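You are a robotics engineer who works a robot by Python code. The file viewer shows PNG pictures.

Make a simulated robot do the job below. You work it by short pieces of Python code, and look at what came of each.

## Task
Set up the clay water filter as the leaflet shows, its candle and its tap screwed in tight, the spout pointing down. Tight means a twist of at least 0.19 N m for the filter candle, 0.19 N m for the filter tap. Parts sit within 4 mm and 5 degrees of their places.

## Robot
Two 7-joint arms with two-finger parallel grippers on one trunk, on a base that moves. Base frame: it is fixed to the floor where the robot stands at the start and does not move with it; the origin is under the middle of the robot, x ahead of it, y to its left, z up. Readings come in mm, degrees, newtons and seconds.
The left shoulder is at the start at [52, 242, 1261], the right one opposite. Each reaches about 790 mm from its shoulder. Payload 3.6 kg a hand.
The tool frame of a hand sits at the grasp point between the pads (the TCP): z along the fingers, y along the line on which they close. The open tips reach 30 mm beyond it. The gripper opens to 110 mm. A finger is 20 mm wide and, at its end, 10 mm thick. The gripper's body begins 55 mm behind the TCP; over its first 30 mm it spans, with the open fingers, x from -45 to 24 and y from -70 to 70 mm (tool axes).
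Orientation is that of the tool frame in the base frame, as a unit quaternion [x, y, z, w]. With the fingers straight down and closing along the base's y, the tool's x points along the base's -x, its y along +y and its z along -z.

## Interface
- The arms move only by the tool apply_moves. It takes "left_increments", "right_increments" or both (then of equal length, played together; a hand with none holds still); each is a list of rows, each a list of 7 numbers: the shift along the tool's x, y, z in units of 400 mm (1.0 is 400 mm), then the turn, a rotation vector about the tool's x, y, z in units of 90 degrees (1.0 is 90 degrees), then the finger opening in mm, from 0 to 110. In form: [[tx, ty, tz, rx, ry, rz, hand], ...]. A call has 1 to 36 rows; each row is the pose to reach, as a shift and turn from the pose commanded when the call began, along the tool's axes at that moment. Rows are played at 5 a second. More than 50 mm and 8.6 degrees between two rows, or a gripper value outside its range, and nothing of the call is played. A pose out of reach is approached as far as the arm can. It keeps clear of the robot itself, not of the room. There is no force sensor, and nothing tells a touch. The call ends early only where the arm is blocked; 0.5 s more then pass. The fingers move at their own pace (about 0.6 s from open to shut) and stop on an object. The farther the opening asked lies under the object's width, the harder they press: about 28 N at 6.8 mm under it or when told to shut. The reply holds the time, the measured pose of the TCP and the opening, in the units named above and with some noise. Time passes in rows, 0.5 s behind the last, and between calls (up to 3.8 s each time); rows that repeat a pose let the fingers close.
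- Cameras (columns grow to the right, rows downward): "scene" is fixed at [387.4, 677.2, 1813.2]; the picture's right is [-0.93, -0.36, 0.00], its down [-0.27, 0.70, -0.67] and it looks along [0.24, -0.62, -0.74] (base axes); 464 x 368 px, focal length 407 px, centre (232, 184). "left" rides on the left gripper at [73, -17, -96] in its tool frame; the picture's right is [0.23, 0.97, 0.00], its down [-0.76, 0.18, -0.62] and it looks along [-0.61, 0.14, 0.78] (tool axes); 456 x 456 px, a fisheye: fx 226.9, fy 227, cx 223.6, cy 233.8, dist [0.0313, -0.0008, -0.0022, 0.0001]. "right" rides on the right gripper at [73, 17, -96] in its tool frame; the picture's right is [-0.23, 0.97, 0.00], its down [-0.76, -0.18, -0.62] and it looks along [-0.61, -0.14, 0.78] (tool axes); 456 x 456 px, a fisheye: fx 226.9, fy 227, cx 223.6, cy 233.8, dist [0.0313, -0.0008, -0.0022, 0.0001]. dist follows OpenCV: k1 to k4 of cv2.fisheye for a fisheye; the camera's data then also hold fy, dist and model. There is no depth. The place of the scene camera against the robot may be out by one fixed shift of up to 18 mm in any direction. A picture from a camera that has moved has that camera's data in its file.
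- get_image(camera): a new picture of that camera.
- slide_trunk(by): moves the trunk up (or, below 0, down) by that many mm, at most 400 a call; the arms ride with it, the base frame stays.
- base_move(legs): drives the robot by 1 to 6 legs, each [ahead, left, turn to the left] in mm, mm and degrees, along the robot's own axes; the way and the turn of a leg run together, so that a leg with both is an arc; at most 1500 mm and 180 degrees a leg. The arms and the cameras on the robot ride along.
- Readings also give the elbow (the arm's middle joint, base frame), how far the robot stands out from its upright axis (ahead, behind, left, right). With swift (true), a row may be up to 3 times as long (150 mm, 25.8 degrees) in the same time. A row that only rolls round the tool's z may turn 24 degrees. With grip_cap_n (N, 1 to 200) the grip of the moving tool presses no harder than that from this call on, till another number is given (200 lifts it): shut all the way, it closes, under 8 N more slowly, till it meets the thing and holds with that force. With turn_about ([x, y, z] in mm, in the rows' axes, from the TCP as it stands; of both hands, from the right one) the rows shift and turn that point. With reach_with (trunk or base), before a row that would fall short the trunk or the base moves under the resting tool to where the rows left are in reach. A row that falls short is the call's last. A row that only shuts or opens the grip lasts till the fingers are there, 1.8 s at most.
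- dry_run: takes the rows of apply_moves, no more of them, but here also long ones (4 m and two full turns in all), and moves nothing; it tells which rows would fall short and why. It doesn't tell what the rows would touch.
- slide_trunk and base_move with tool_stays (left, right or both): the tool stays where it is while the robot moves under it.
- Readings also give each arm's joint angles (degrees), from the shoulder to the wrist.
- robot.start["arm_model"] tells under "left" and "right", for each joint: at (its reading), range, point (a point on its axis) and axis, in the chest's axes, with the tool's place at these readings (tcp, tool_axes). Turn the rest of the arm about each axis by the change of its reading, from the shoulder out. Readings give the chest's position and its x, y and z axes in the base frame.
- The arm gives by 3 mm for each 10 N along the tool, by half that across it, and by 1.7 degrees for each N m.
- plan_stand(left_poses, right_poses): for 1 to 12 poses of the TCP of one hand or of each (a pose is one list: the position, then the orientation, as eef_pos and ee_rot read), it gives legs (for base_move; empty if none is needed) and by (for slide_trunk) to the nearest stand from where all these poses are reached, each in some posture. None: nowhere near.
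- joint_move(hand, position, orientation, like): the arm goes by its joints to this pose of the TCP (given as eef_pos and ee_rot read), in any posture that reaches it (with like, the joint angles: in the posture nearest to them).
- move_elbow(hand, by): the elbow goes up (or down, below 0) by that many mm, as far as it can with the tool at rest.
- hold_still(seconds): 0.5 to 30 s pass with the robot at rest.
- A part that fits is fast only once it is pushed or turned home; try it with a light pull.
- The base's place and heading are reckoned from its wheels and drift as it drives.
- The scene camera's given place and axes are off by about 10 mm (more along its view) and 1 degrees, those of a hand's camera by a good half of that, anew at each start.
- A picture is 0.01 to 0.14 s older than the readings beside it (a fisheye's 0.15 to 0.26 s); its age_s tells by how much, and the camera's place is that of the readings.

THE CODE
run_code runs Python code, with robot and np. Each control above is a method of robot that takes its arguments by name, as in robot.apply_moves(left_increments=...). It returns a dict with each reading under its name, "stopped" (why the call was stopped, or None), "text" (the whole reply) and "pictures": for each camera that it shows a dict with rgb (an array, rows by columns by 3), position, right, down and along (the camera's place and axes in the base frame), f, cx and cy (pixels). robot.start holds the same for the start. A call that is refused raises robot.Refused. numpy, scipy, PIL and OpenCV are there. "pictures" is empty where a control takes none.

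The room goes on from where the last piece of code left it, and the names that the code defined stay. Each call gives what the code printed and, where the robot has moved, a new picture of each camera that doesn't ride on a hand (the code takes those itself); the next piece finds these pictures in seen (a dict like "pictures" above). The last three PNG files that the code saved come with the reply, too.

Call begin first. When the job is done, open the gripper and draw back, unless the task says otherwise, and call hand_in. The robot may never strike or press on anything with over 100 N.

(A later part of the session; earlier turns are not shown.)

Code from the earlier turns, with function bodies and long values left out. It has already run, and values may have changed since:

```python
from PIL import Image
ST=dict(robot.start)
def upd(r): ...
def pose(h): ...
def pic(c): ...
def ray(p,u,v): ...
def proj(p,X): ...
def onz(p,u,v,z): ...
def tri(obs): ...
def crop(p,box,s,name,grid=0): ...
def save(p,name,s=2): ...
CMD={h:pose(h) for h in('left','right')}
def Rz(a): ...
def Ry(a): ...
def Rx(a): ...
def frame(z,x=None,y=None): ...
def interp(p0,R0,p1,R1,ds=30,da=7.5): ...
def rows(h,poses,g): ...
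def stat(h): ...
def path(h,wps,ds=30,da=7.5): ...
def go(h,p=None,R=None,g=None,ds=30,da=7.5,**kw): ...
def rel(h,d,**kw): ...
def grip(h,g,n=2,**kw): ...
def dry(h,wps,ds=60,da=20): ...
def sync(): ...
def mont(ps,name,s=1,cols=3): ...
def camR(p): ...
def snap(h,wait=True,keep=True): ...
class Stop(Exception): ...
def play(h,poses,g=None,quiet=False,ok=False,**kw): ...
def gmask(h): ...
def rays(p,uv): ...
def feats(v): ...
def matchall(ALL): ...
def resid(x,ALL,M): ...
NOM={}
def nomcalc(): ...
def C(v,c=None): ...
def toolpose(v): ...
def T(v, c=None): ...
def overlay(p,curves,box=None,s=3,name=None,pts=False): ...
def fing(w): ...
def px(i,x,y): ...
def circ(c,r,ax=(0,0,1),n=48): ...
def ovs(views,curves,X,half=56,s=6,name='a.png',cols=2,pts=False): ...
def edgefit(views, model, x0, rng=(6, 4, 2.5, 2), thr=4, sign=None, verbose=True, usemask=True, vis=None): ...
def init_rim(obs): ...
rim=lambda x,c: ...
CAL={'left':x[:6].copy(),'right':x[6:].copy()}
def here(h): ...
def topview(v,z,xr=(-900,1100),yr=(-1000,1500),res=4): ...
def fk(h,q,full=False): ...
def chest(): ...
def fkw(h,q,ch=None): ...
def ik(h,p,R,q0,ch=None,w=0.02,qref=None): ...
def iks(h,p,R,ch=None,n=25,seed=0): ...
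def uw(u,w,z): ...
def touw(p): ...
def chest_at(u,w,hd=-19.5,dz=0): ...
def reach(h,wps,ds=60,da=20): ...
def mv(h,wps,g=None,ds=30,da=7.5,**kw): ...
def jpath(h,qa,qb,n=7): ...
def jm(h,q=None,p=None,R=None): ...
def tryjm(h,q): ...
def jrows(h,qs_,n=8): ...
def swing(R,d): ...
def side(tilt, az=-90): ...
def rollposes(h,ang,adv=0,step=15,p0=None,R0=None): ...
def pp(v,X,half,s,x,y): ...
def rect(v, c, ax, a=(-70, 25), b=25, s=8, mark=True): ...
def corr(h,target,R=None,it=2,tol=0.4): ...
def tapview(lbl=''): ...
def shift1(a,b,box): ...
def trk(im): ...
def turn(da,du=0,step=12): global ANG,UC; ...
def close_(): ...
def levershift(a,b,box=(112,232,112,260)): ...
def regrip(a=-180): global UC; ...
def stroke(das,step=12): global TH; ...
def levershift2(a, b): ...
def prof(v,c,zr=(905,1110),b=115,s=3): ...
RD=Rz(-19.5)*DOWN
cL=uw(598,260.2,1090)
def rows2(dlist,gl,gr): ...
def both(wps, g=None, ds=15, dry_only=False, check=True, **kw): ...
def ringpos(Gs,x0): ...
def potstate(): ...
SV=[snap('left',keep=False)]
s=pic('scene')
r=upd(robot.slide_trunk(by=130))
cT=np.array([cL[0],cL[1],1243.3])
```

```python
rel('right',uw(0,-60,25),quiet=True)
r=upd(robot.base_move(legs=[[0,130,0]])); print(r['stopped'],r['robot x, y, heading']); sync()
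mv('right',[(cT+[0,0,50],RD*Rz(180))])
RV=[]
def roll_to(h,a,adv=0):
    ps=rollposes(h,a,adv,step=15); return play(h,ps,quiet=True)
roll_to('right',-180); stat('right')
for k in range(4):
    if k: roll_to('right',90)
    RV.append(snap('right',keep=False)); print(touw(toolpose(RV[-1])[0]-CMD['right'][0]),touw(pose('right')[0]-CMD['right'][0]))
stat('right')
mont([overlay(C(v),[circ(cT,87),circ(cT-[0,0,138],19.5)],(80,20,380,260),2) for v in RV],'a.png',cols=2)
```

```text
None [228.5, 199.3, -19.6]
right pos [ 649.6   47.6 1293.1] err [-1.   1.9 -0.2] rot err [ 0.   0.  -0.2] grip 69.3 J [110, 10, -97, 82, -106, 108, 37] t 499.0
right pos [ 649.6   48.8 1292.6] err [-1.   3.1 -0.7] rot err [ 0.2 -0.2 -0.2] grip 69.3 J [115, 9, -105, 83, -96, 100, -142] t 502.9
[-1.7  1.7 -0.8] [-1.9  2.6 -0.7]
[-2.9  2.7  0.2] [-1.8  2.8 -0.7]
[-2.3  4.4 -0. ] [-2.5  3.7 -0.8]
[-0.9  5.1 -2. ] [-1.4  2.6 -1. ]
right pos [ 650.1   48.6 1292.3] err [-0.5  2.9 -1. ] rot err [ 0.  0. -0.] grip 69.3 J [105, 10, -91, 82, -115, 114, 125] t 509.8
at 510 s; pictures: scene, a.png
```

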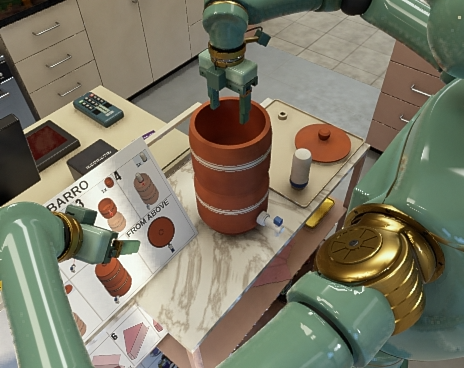

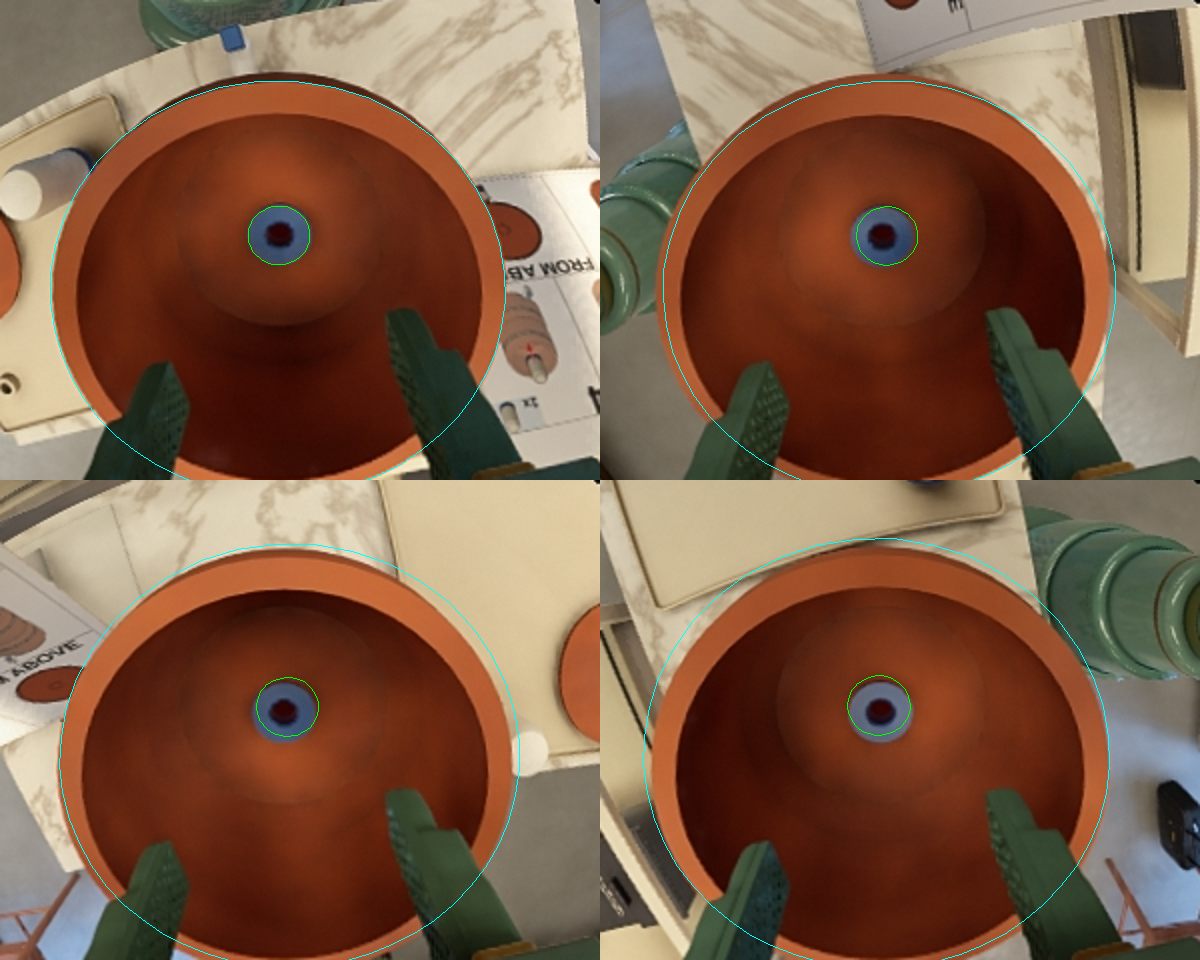

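```python
def jointfit(dx):
    # shift the right camera along tool x by dx
    c=CAL0['right'].copy(); c[:3]+=NOM['right'][1].inv().apply([dx,0,0]); CAL['right']=c
    a=edgefit(RV,lambda x,c:[circ(x[:3],x[3],n=90),circ(x[:3],x[4],n=90)],list(cT)+[87,77],verbose=False)
    b=edgefit(RV,lambda x,c:[circ(x[:3],x[3],n=40),circ(x[:3],x[4],n=20)],[cT[0],cT[1],1105,19.5,8],verbose=False,rng=(4,2.5,2))
    print(dx,'rim',touw(a[:3]),a[3:],'ring',touw(b[:3]),b[3:]); return a,b
CAL0={k:v.copy() for k,v in CAL.items()}
for dx in(0,-1,-3,-2): RIM,RING=jointfit(dx)
OFF=np.mean([toolpose(v)[0]-v['cmd'][0] for v in RV]+[v['tp']-v['cmd'][0] for v in RV],0); print(touw(OFF))
ovs([C(v) for v in RV],[circ(RING[:3],RING[3]),circ(RING[:3],RING[4])],RING[:3],25,8,'a.png',4)
```

```text
0 rim [ 596.   262.5 1248. ] [84.7 74.6] ring [ 596.2  262.4 1113.2] [19.3  8.4]
-1 rim [ 596.2  262.4 1249.9] [83.4 73.5] ring [ 596.4  262.4 1117.3] [19.1  8.4]
-3 rim [ 596.3  262.3 1253.7] [81.  71.5] ring [ 596.3  262.3 1124.5] [18.5  8.3]
-2 rim [ 596.3  262.3 1251.8] [82.2 72.5] ring [ 596.3  262.4 1120.9] [18.8  8.4]
[-1.9  3.2 -0.7]
at 510 s; pictures: a.png
```

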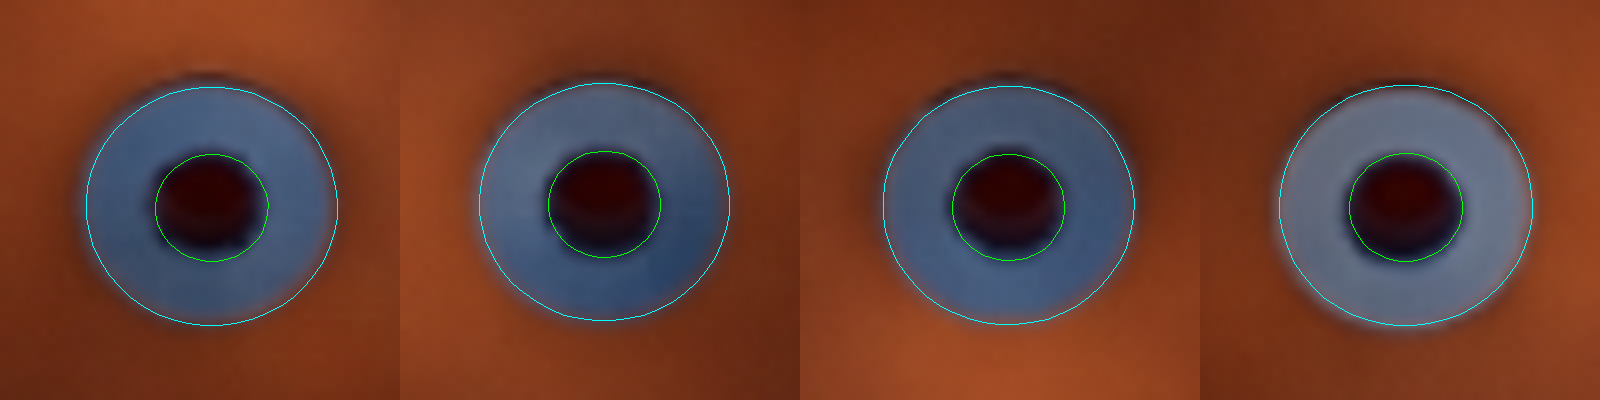

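```python
RIM,RING=jointfit(2.3)
HOLE=RING[:3].copy(); HCMD=HOLE-OFF
roll_to('right',-90)
cC=uw(512,69,1053)
mv('right',[(uw(560,60,1300),None),(cC+[0,0,70]-OFF,None)],g=90)
CV=[]
for k in range(3):
    if k: roll_to('right',-90)
    CV.append(snap('right',keep=False)); print(touw(toolpose(CV[-1])[0]-CMD['right'][0]),touw(pose('right')[0]-CMD['right'][0]))
stat('right')
def cand(c): return [circ([c[0],c[1],z],r) for z,r in((1053,19),(1037,26),(950,27.5))]
ovs([C(v) for v in CV],cand(cC),cC-[0,0,40],60,4,'a.png',3)
```

```text
2.3 rim [ 595.8  262.6 1243.3] [87.9 77. ] ring [ 596.2  262.5 1104. ] [19.8  8.5]
right pos [ 505.2 -107.2 1121.1] err [-1.2  2.3 -2.6] rot err [-0.1  0.   0. ] grip 90.2 J [94, 48, -108, 122, -124, 90, 47] t 514.6
[-2.6  3.1 -1.5] [-2.2  1.6 -2.6]
[-2.2  3.7 -0.7] [-1.6  2.4 -0.7]
[-2.   2.3 -0.8] [-1.5  2.4 -0.4]
right pos [ 505.8 -106.8 1123.3] err [-0.6  2.7 -0.4] rot err [ 0.1 -0.  -0.1] grip 90.2 J [110, 42, -128, 121, -111, 72, -125] t 519.2
at 519 s; pictures: scene, a.png
```

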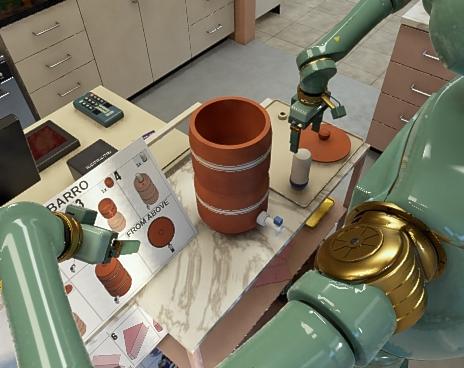

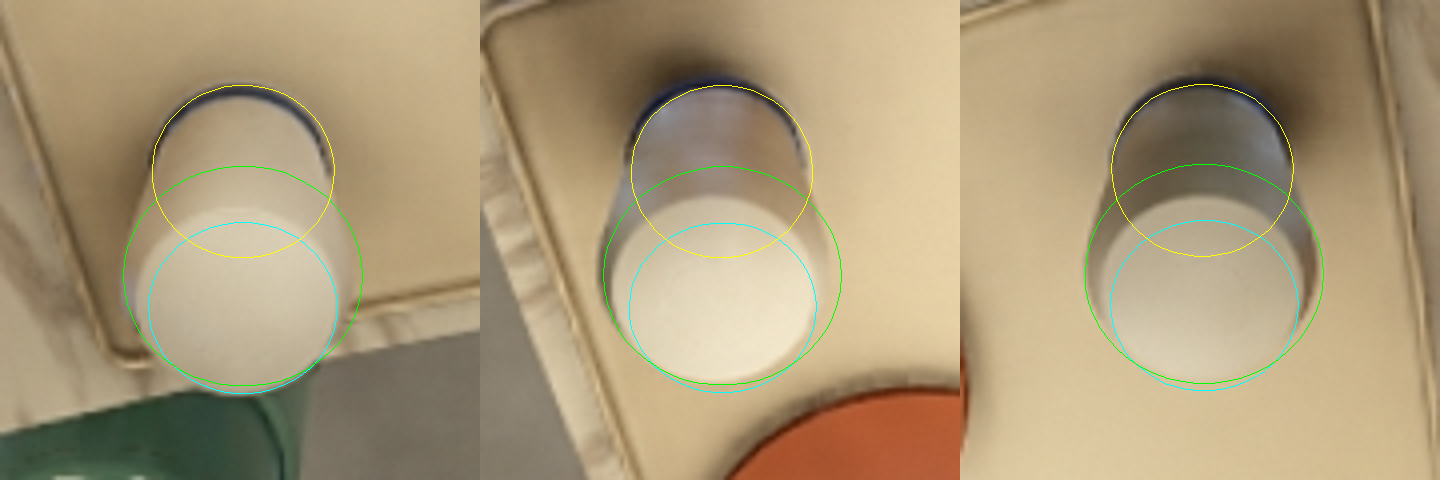

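```python
CT=edgefit(CV,lambda x,c:[circ(x[:3],x[3],n=60)],list(cC-[0,0,5])+[22],rng=(3,2,1.5),thr=2); print(touw(CT[:3]))
ovs([C(v) for v in CV],[circ(CT[:3],CT[3])]+cand(CT)[1:],cC-[0,0,40],60,4,'a.png',3)
OFFC=np.mean([toolpose(v)[0]-v['cmd'][0] for v in CV]+[v['tp']-v['cmd'][0] for v in CV],0); print(touw(OFFC))
tg=np.array([CT[0],CT[1],1035])
go('right',tg-OFFC,g=75,ds=15)
v0,tp,tR=here('right'); print(touw(tp-tg))
overlay(C(v0),[circ(CT[:3],CT[3]),[tp+[0,0,30],tp-[0,0,120]]],(100,60,350,310),3,'b.png')
```

```text
[504.88, -103.99, 1046.23, 21.28] n 169 med 0.27
[ 510.6   70.5 1046.2]
[-2.   2.6 -1.1]
right pos [ 504.7 -103.7 1035.4] err [-1.2  3.4 -0.7] rot err [ 0.1  0.1 -0.1] grip 74.7 J [96, 39, -129, 114, -120, 65, -119] t 520.9
true [ 506.  -103.9 1035.5] rot vs cmd [ 0.2  0.1 -0.2]
[1.  0.4 0.5]
at 521 s; pictures: scene, a.png, b.png
```

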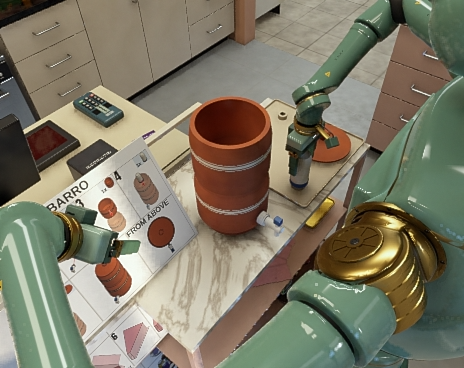

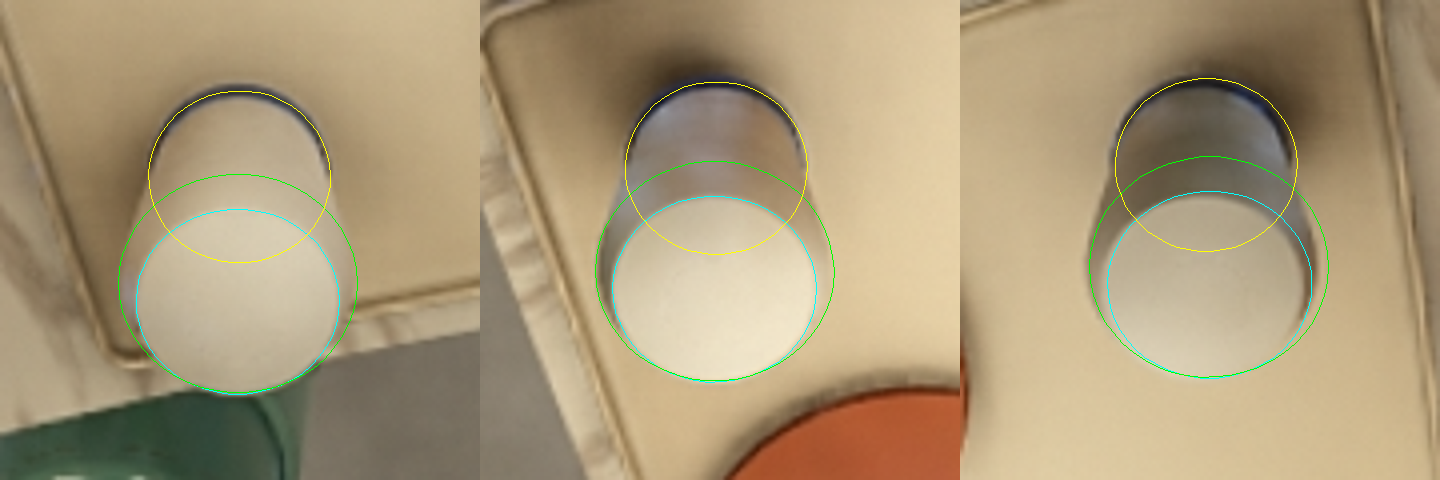

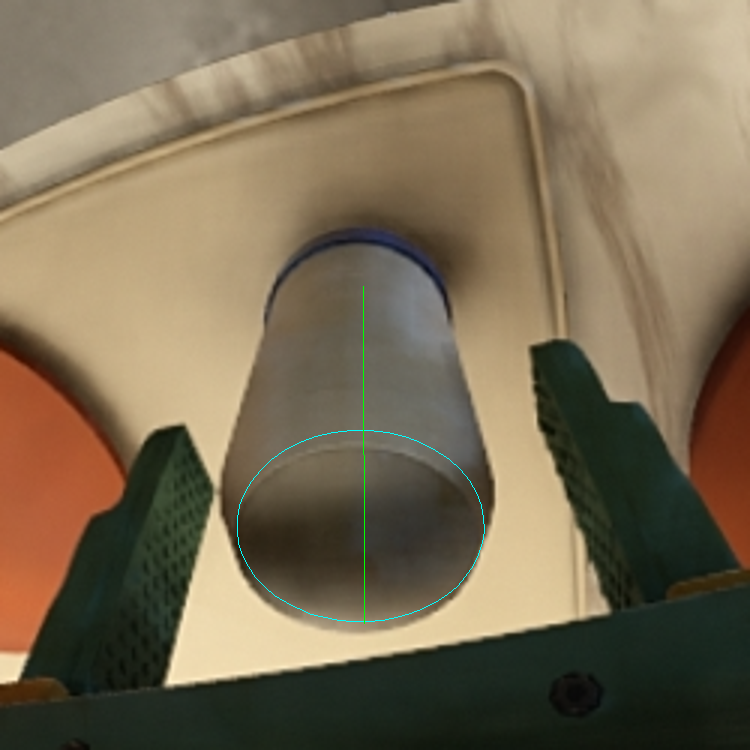

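```python
grip('right',60,1,quiet=True); grip('right',0,4)
CG=snap('right',keep=False); CGp=toolpose(CG)[0]; print(touw(CGp))
rel('right',[0,0,30],ds=5)
mv('right',[(uw(530,60,1250),None),(uw(560,100,1390),None)],ds=25)
mv('right',[(np.array([HCMD[0],HCMD[1],1390]),None)],ds=20)
mv('left',[(uw(590,470,1290),side(42,-80))],g=100)
a=snap('left',keep=False); b=snap('right',wait=False,keep=False)
mont([a,b],'a.png',cols=2,s=1.5)
```

```text
right pos [ 505.  -104.3 1037. ] err [-0.9  2.8  0.9] rot err [-0.  -0.1 -0.1] grip 50.7 J [96, 38, -129, 115, -121, 65, -119] t 523.1
[ 511.7   70.9 1036.8]
right pos [ 506.3 -104.  1065.3] err [ 0.4  3.1 -0.8] rot err [-0.3 -0.2 -0.2] grip 50.7 J [101, 40, -128, 118, -118, 68, -120] t 525.3
right pos [ 561.3  -89.4 1389.1] err [ 0.   3.3 -0.9] rot err [-0.3 -0.2 -0.1] grip 50.7 J [137, 34, -115, 100, -88, 106, -156] t 528.6
right pos [ 650.6   47.7 1389. ] err [ 0.2  2.9 -1. ] rot err [-0.2 -0.3 -0.1] grip 50.7 J [129, 5, -109, 73, -85, 107, -154] t 530.9
left pos [ 713.4  246.7 1291.2] err [0.4 0.6 1.2] rot err [ 0.3 -0.   0. ] grip 99.4 J [68, 59, -50, 108, 135, -92, -7] t 532.6
at 533 s; pictures: scene, a.png
```

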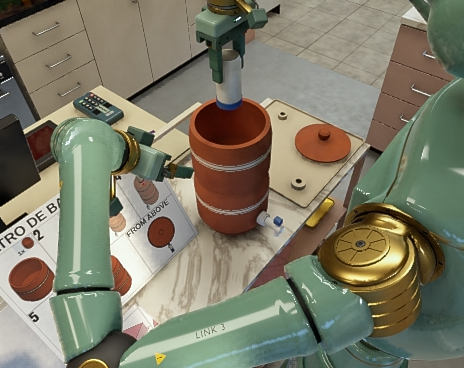

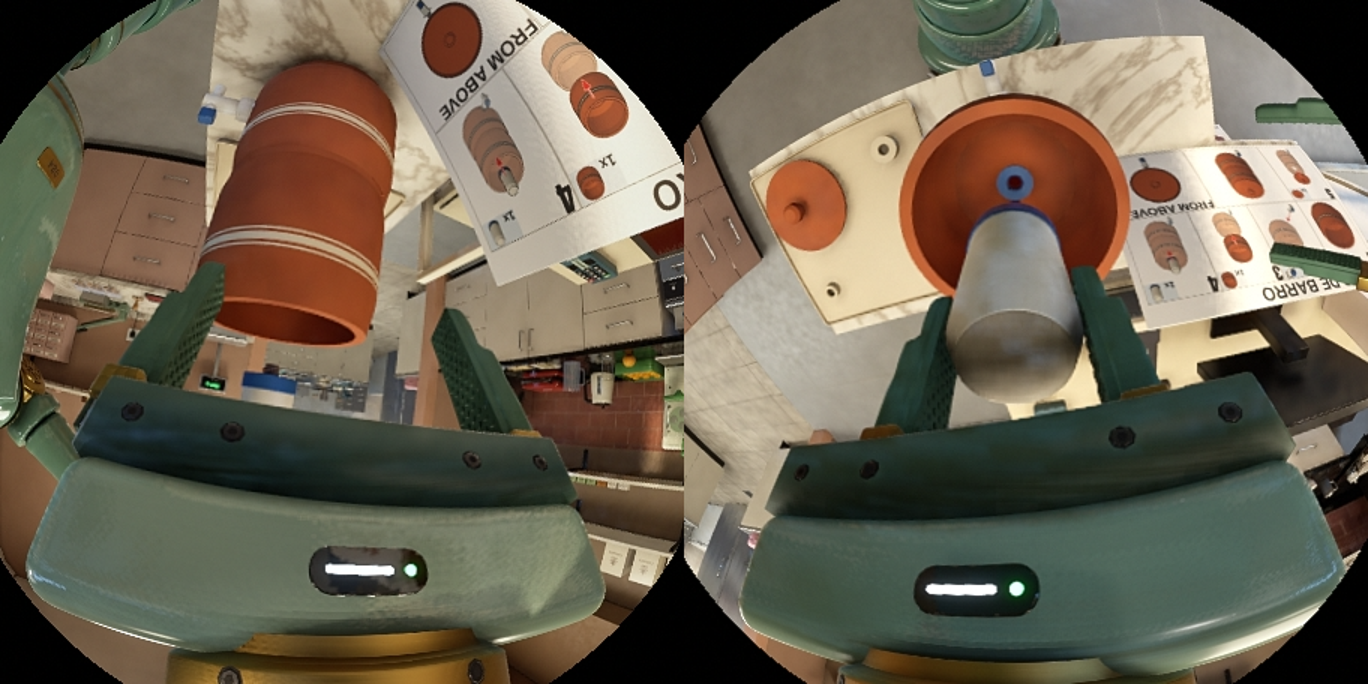

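```python
mv('left',[(uw(598,395,1300),side(55,-85))],g=100)
LV=[];RV2=[]
for k in range(4):
    if k: roll_to('right',90)
    LV.append(snap('left',keep=False)); RV2.append(snap('right',wait=False,keep=False))
    print(touw(toolpose(RV2[-1])[0]-CMD['right'][0]),touw(pose('right')[0]-CMD['right'][0]))
stat('right')
for a in LV:
    for k in('position','right','down','along'): a[k]=LV[0][k]
mont([prof(C(a),HOLE,(1250,1320),40,8) for a in LV],'a.png',cols=2)
```

```text
left pos [ 695.4  171.9 1300.8] err [-0.2 -0.8  0.8] rot err [0.3 0.  0. ] grip 99.4 J [63, 49, -47, 107, 132, -81, -13] t 534.1
[ 0.   2.  -1.3] [-0.5  3.2 -1.1]
[-1.9  2.6 -1.3] [-0.3  2.3 -1.2]
[-2.7  5.6  0.4] [-1.2  4.3  0.3]
[-2.   4.1 -0.9] [-1.1  2.9  0. ]
right pos [ 650.3   47.9 1390. ] err [-0.1  3.1  0. ] rot err [0.  0.  0.3] grip 50.7 J [138, 1, -124, 73, -65, 97, 113] t 540.8
at 541 s; pictures: scene, a.png
```

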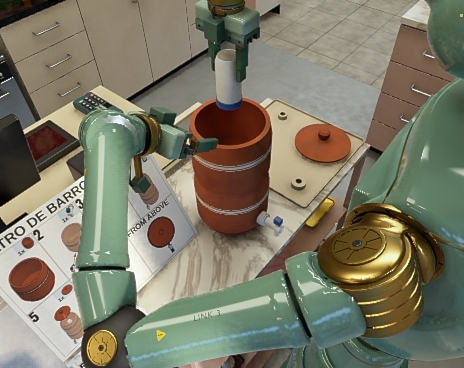

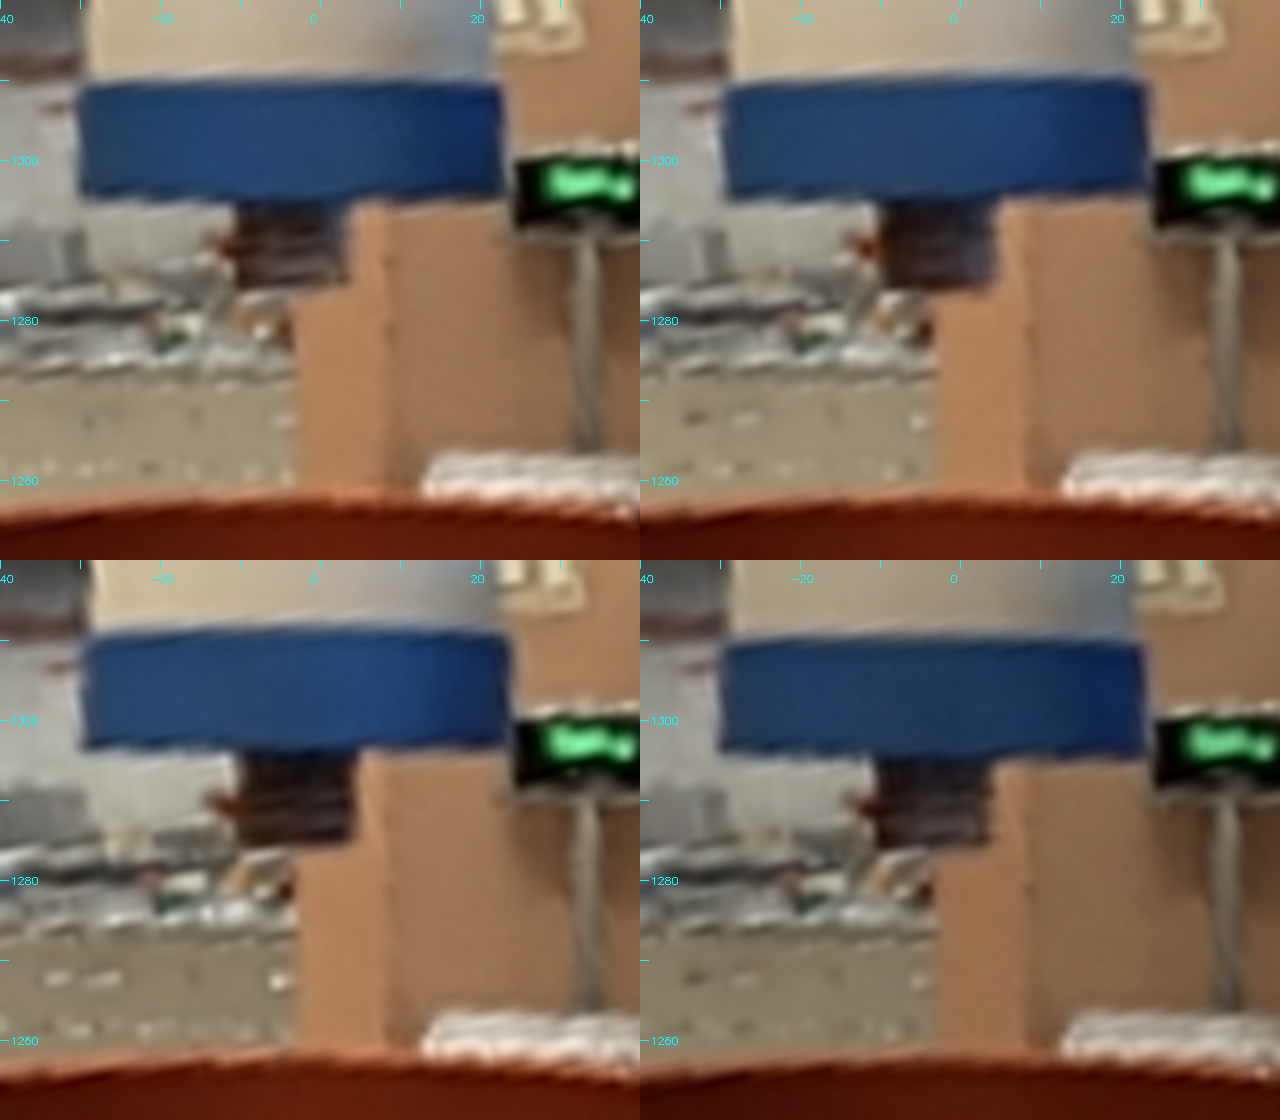

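```python
im=prof(C(LV[0]),HOLE,(1150,1320),115,6); Image.fromarray(im).save('a.png')
for z in(1210,1195):
    row=im[int((1320-z)*6)].astype(float); red=(row[:,0]/(row.sum(1)+1))>0.58; i=np.where(red)[0]; print(z,i[0]/6-115,i[-1]/6-115)
R2=edgefit(RV2,lambda x,c:[circ(x[:3],x[3],n=40),circ(x[:3],x[4],n=20)],RING,rng=(3,2,1.5)); print(touw(R2[:3]),touw(HOLE))
print(np.mean([touw((toolpose(v)[1]*v['cmd'][1].inv()).as_rotvec(degrees=True)) for v in RV2],0)*10)
```

```text
1210 -98.66666666666667 92.5
1195 -100.5 88.0
[650.04, 48.32, 1104.41, 19.6, 8.78] n 246 med 0.53
[ 596.6  262.5 1104.4] [ 596.2  262.5 1104. ]
[-0.2 -0.4  1.9]
at 541 s; pictures: a.png
```

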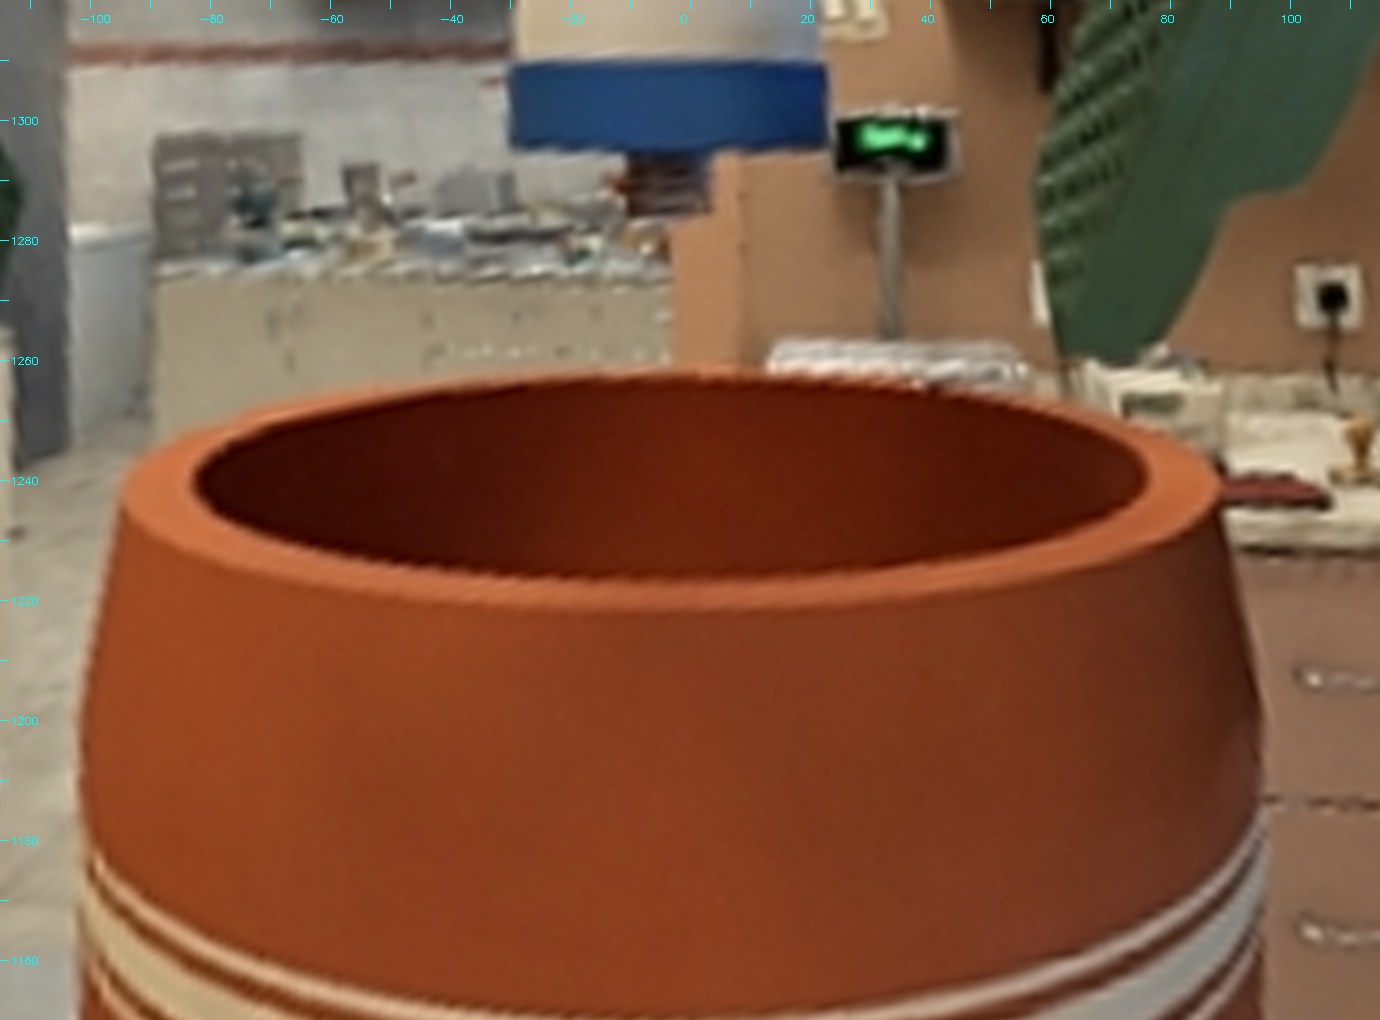

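```python
mv('left',[(uw(598,450,1330),side(40,-85))],g=100)
roll_to('right',-180)
mv('right',[(np.array([HCMD[0],HCMD[1],1226]),None)],ds=15)
roll_to('right',-155-ST['right_joint angles'][6]); stat('right')
CX,CY=HCMD[:2]; ZK=1226.; RK=CMD['right'][1]; AK=0.
ims=[];ims2=[]
def cview(lbl=''):
    b=snap('right',keep=False); tp,tR=toolpose(b); p,R=pose('right')
    print(lbl,'z',round(ZK,1),'err',touw(tp-CMD['right'][0]),touw(p-CMD['right'][0]),'rot',np.round(touw((tR*CMD['right'][1].inv()).as_rotvec(degrees=True)),2).tolist(),np.round(touw((R*CMD['right'][1].inv()).as_rotvec(degrees=True)),2).tolist(),'g',ST['right_grip_width'],'J7',ST['right_joint angles'][6])
    ims2.append(overlay(C(b),[],(140,100,300,280),2)); return b
def cturn(da,dz=0,step=12,ds=1.5):
    global AK,ZK
    n=max(1,int(np.ceil(abs(da)/step)),int(np.ceil(abs(dz)/ds)))
    ps=[(np.array([CX,CY,ZK+dz*i/n]),RK*Rz(AK+da*i/n)) for i in range(1,n+1)]
    AK+=da;ZK+=dz; play('right',ps,quiet=True)
b=cview('hover'); a=snap('left',wait=False,keep=False)
mont([a,b],'a.png',cols=2,s=1.5)
```

```text
left pos [ 713.2  226.5 1329.5] err [-0.7  1.9 -0.5] rot err [0.  0.2 0.3] grip 99.4 J [77, 53, -54, 103, 141, -100, -3] t 542.0
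right pos [ 649.9   47.7 1225.3] err [-0.5  2.9 -0.7] rot err [-0.   0.3 -0.1] grip 50.7 J [115, 6, -116, 85, -88, 84, -45] t 548.0
right pos [ 650.4   47.8 1227.5] err [-0.   3.   1.5] rot err [-0.1 -0.  -0.1] grip 50.7 J [114, 7, -115, 85, -89, 85, -155] t 550.2
hover z 1226.0 err [-1.2  2.1  0. ] [-0.6  2.   0.2] rot [-0.08, -0.1, -0.26] [-0.11, -0.04, -0.2] g 50.7 J7 -155.2
at 551 s; pictures: scene, a.png
```

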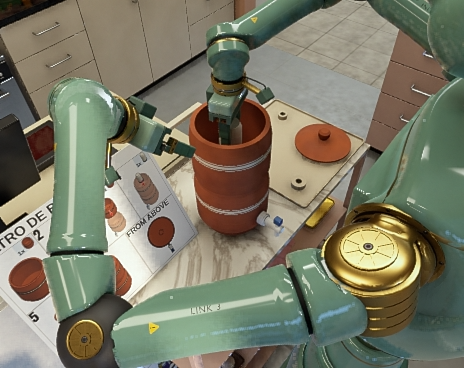

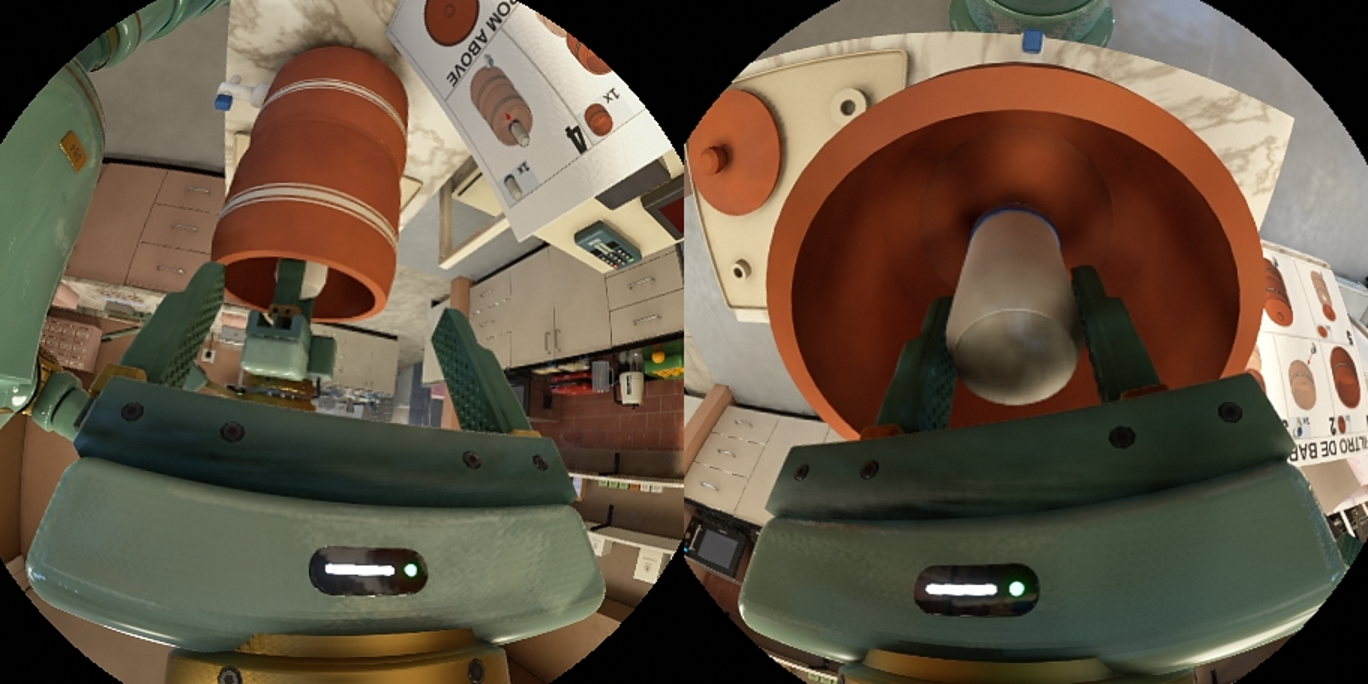

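```python
def rimrel(b):
    v=T(b); v['rgb']=b['rgb']
    tp,tR=toolpose(b); x0=tR.inv().apply(RIM[:3]-tp)
    vis=lambda x,c,k,pl: pl[:,0]>x[0]-5
    x=edgefit([v],lambda x,c:[circ(x[:3],RIM[3],n=120),circ(x[:3],RIM[4],n=120)],x0,rng=(5,3,2),vis=vis,verbose=False)
    w=touw(-tR.apply(x)); return w
def cview(lbl=''):
    b=snap('right',keep=False); tp,tR=toolpose(b); p,R=pose('right'); w=rimrel(b)
    e1=touw((tR*CMD['right'][1].inv()).as_rotvec(degrees=True));e2=touw((R*CMD['right'][1].inv()).as_rotvec(degrees=True))
    b['tw']=(e1[2]+e2[2])/2; b['h']=1243.3+w[2]
    print(lbl,'zc',round(ZK,1),'rim-rel',w[:2],'z',round(b['h'],1),'err',touw((tp+p)/2-CMD['right'][0]),'rot',np.round((e1+e2)/2,2).tolist(),'g',ST['right_grip_width'],'J7',ST['right_joint angles'][6])
    ims2.append(overlay(C(b),[],(140,100,300,280),2)); return b
CX,CY=(HCMD+uw(-0.5,0.6,0))[:2]
ims2=[]
cturn(0,-8); cview()
for k in range(6):
    cturn(0,-2); b=cview()
    if b['h']-ZK>2.5+ (0 if k==0 else h0) and k>0: break
    if k==0: h0=b['h']-ZK
mont(ims2,'a.png',cols=4)
```

```text
zc 1218.0 rim-rel [-0.2  1.2] z 1217.6 err [-0.8  2.8  0.2] rot [-0.09, -0.02, -0.19] g 50.7 J7 -154.2
 zc 1216.0 rim-rel [-0.4  1.8] z 1215.4 err [-1.5  3.1 -1.2] rot [-0.14, -0.02, -0.2] g 50.7 J7 -154.0
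 zc 1214.0 rim-rel [-0.4  2.3] z 1213.3 err [-1.   4.2 -1.1] rot [-0.09, -0.03, -0.25] g 50.7 J7 -153.9
 zc 1212.0 rim-rel [0.1 0.8] z 1211.8 err [-1.4  1.8 -0.4] rot [-0.09, -0.05, -0.24] g 50.7 J7 -153.9
 zc 1210.0 rim-rel [0.3 0.4] z 1209.0 err [-1.5  2.2 -0.3] rot [0.19, 0.08, -0.19] g 50.5 J7 -153.7
 zc 1208.0 rim-rel [0.3 0.5] z 1209.0 err [-1.5  2.3  1.7] rot [0.18, 0.08, -0.27] g 50.5 J7 -153.7
 zc 1206.0 rim-rel [0.3 0.5] z 1209.0 err [-1.5  2.2  3.7] rot [0.17, 0.08, -0.28] g 50.5 J7 -153.8
at 559 s; pictures: scene, a.png
```

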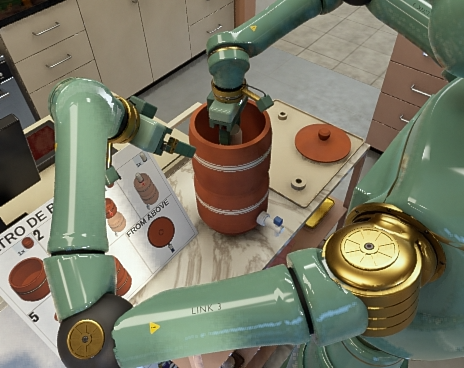

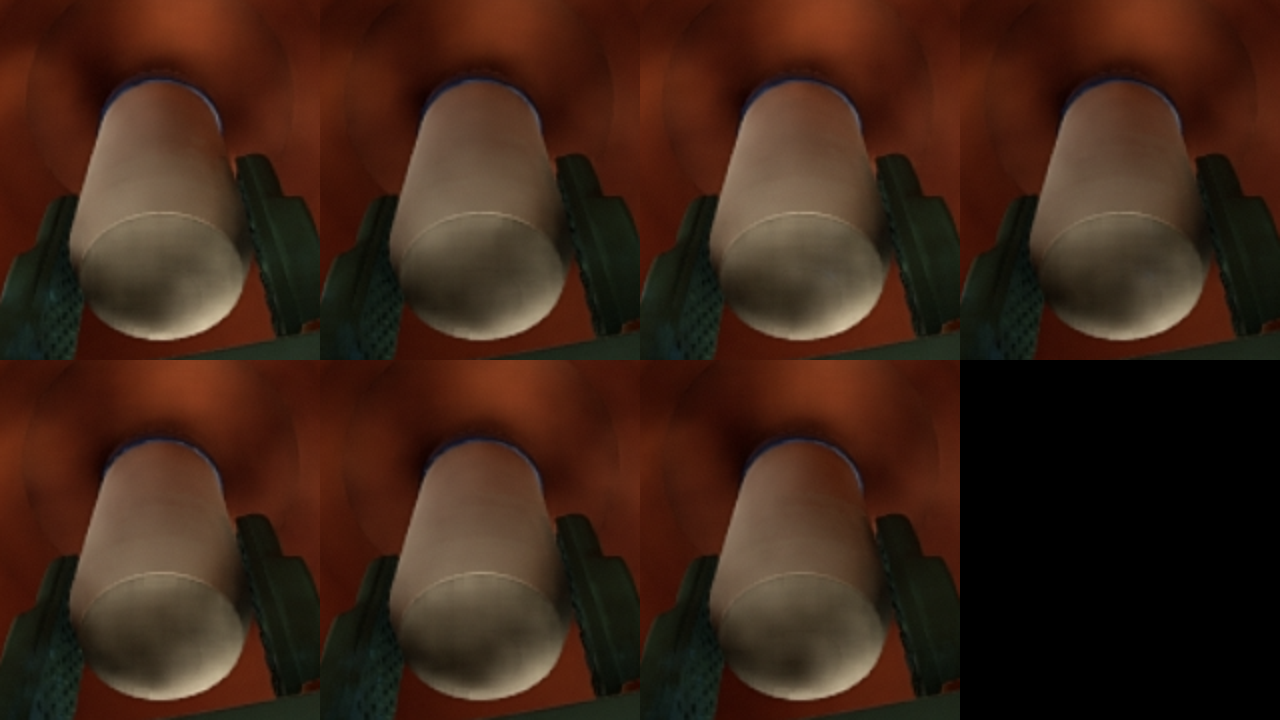

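```python
CX,CY=(np.array([CX,CY,0])+uw(0.2,-0.7,0))[:2]
ims2=[]
for da,dz in((45,0.5),(45,0),(70,-0.3),(70,-0.3),(70,-0.3)):
    cturn(da,dz); b=cview(str(AK))
    if b['tw']>0.45: break
mont(ims2,'a.png',cols=3)
```

```text
45.0 zc 1206.5 rim-rel [0.6 0.1] z 1208.6 err [-1.5  2.8  2.9] rot [0.23, -0.08, 0.09] g 50.5 J7 -108.9
90.0 zc 1206.5 rim-rel [ 0.5 -0.4] z 1208.2 err [-1.6  2.   2.8] rot [-0.04, -0.17, 0.08] g 50.5 J7 -63.6
160.0 zc 1206.2 rim-rel [-0.2 -0.5] z 1207.6 err [-1.8  3.   1.3] rot [-0.19, -0.09, -0.07] g 50.5 J7 6.2
230.0 zc 1205.9 rim-rel [-0.6  0. ] z 1207.0 err [-1.8  4.2  1.6] rot [-0.16, 0.14, 0.04] g 50.5 J7 75.9
300.0 zc 1205.6 rim-rel [-0.2  0.6] z 1206.4 err [-1.2  3.1 -0. ] rot [0.01, 0.25, 0.14] g 50.5 J7 145.9
at 569 s; pictures: scene, a.png
```

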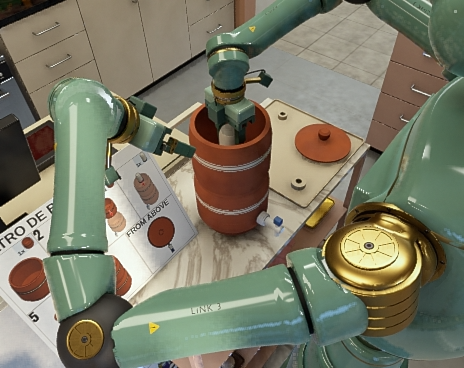

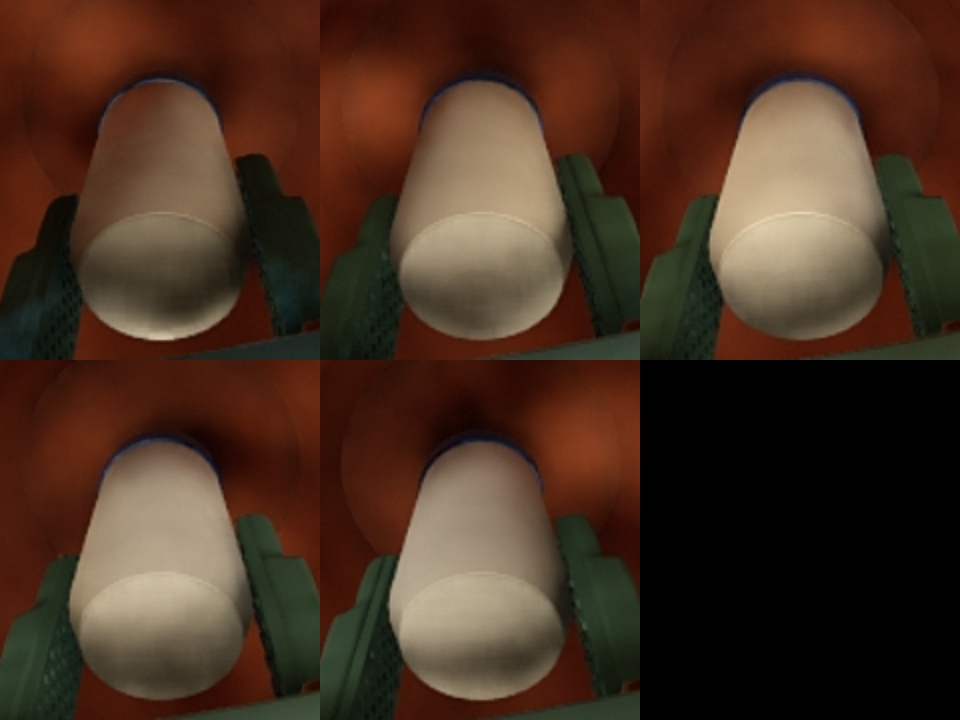

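```python
TC=300.
def cregrip(back=300,cap=14):
    cturn(0,1.0)
    grip('right',66,3,quiet=True); cturn(-back,0,step=20)
    grip('right',56,1,quiet=True); grip('right',0,6,quiet=True,grip_cap_n=cap); cturn(0,-0.8)
def cstroke(das,step=10):
    global TC
    for da in das:
        cturn(da,-3.1*da/360,step=step); TC+=da; b=cview(str(TC))
        if b['tw']>0.4: print('twist'); return False
    return True
ims2=[]
cregrip(); cstroke([0,75,75,75,75])
mont(ims2,'a.png',cols=3)
```

```text
300.0 zc 1205.8 rim-rel [0.4 0.3] z 1205.9 err [-2.1  3.3  0.5] rot [-0.13, -0.24, -0.19] g 50.2 J7 -153.1
375.0 zc 1205.2 rim-rel [ 0.4 -0.3] z 1205.2 err [-1.7  2.7  0.3] rot [-0.16, 0.02, 0.01] g 50.2 J7 -78.7
450.0 zc 1204.5 rim-rel [-0.2 -0.5] z 1204.5 err [-1.8  3.2 -0.4] rot [-0.0, 0.2, -0.14] g 50.2 J7 -3.6
525.0 zc 1203.9 rim-rel [-0.5  0. ] z 1203.9 err [-1.6  3.8 -0.4] rot [0.12, -0.03, 0.12] g 50.2 J7 71.3
600.0 zc 1203.2 rim-rel [-0.   0.5] z 1203.3 err [-1.9  3.  -0.1] rot [0.11, -0.15, -0.16] g 50.2 J7 146.9
at 588 s; pictures: scene, a.png
```

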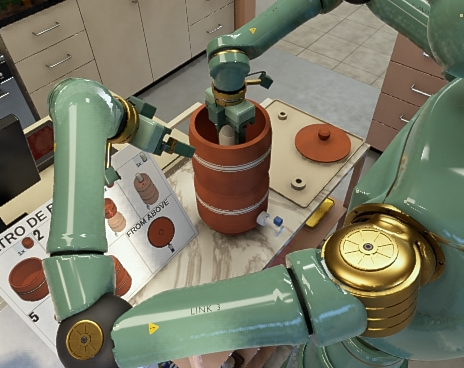

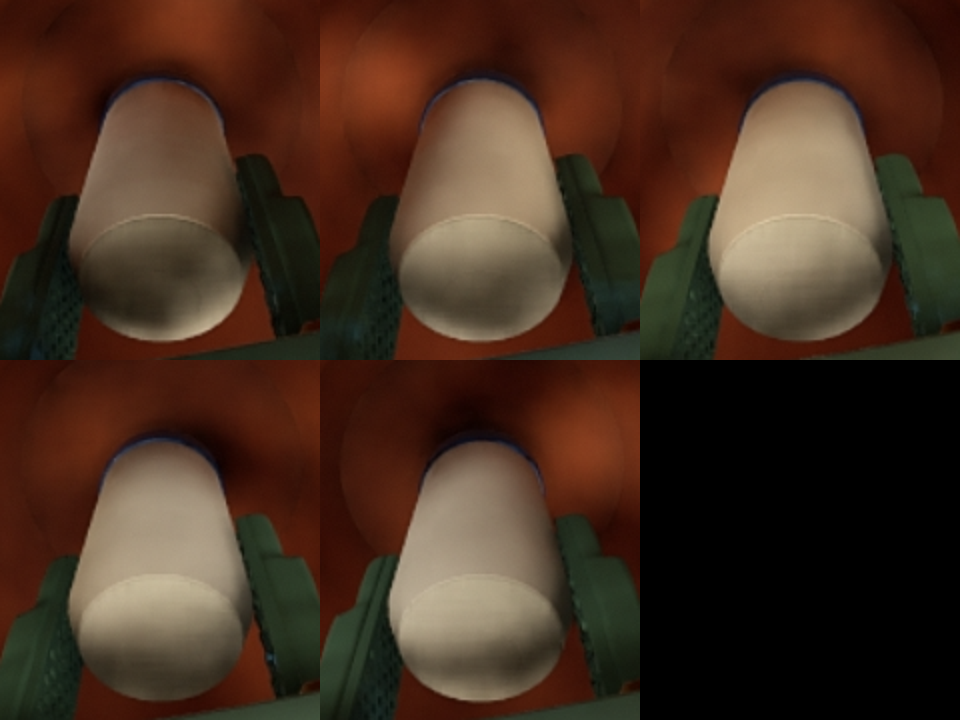

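```python
ims2=[]
cregrip(); cstroke([0,50,40,30,40,40,40,30,30])
mont(ims2,'a.png',cols=5,s=0.8)
```

```text
600.0 zc 1203.4 rim-rel [0.3 0.4] z 1203.7 err [-1.9  3.3  0.9] rot [0.24, -0.01, 0.23] g 50.5 J7 -153.7
650.0 zc 1203.0 rim-rel [ 0.5 -0. ] z 1203.3 err [-2.   2.8  0.3] rot [0.08, -0.13, 0.04] g 50.5 J7 -103.5
690.0 zc 1202.6 rim-rel [ 0.3 -0.3] z 1202.9 err [-2.1  2.3  1.3] rot [0.1, -0.15, -0.17] g 50.5 J7 -63.3
720.0 zc 1202.4 rim-rel [ 0.2 -0.6] z 1202.7 err [-2.1  2.3  1.2] rot [-0.06, -0.18, -0.08] g 50.5 J7 -33.2
760.0 zc 1202.0 rim-rel [-0.2 -0.5] z 1202.4 err [-1.6  2.9 -0. ] rot [-0.11, -0.11, -0.05] g 50.5 J7 6.6
800.0 zc 1201.7 rim-rel [-0.4 -0.3] z 1202.0 err [-1.5  3.3  0.5] rot [-0.22, -0.01, -0.24] g 50.5 J7 46.7
840.0 zc 1201.4 rim-rel [-0.5  0.1] z 1201.8 err [-2.1  3.2 -0. ] rot [-0.2, 0.06, -0.03] g 50.5 J7 86.4
870.0 zc 1201.1 rim-rel [-0.4  0.3] z 1201.3 err [-1.5  3.4  0.7] rot [-0.09, 0.07, -0.05] g 50.5 J7 116.5
900.0 zc 1200.8 rim-rel [-0.2  0.5] z 1201.1 err [-1.6  2.8  0.4] rot [0.04, 0.05, 0.15] g 50.5 J7 146.4
at 609 s; pictures: scene, a.png
```

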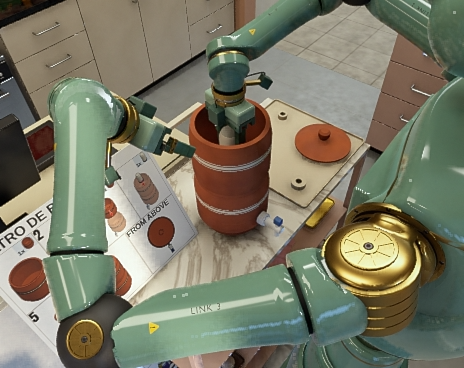

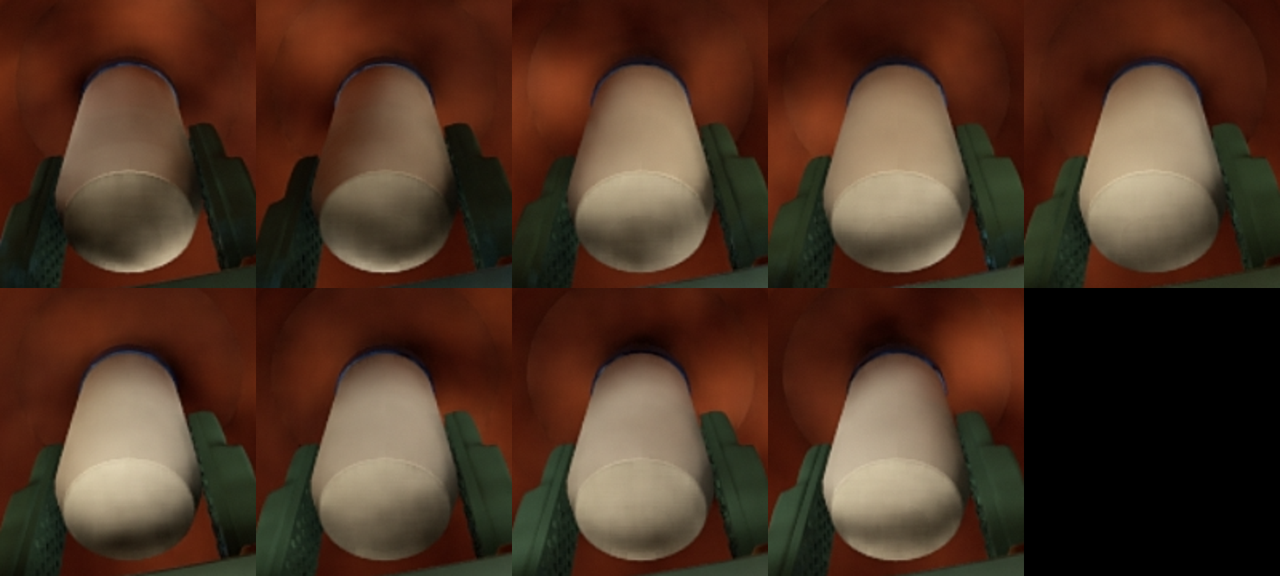

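```python
ims2=[]
cregrip(); A0=snap('left',keep=False); cstroke([0,50,40,30,20,12,10,8,6,4],step=5)
mont(ims2,'a.png',cols=5,s=0.8); save(A0,'b.png')
```

```text
900.0 zc 1201.0 rim-rel [0.3 0.3] z 1201.4 err [-1.1  3.   0.1] rot [0.01, 0.12, -0.02] g 50.9 J7 -153.5
950.0 zc 1200.6 rim-rel [-0.3  0.5] z 1201.0 err [-1.8  2.8  1. ] rot [0.19, 0.1, 0.1] g 50.9 J7 -103.4
990.0 zc 1200.3 rim-rel [ 0.3 -0.3] z 1200.6 err [-1.3  3.2  1.7] rot [0.17, 0.01, -0.14] g 50.9 J7 -63.1
1020.0 zc 1200.0 rim-rel [ 0.2 -0.3] z 1200.4 err [-1.7  3.1  0.6] rot [0.19, -0.14, -0.0] g 50.9 J7 -33.1
1040.0 zc 1199.8 rim-rel [ 0.  -0.4] z 1200.4 err [-1.7  3.5  1.5] rot [0.1, -0.17, -0.02] g 50.9 J7 -13.1
1052.0 zc 1199.7 rim-rel [-0.1 -0.4] z 1200.2 err [-2.2  3.6  1. ] rot [0.09, -0.14, -0.0] g 50.9 J7 -0.9
1062.0 zc 1199.6 rim-rel [-0.2 -0.4] z 1200.1 err [-2.   3.5  1.1] rot [0.07, -0.16, 0.32] g 50.9 J7 8.7
1070.0 zc 1199.6 rim-rel [ 0.6 -0.1] z 1200.1 err [-1.5  3.9  0.7] rot [0.05, -0.16, 0.5] g 50.9 J7 16.4
twist
at 632 s; pictures: scene, a.png, b.png
```

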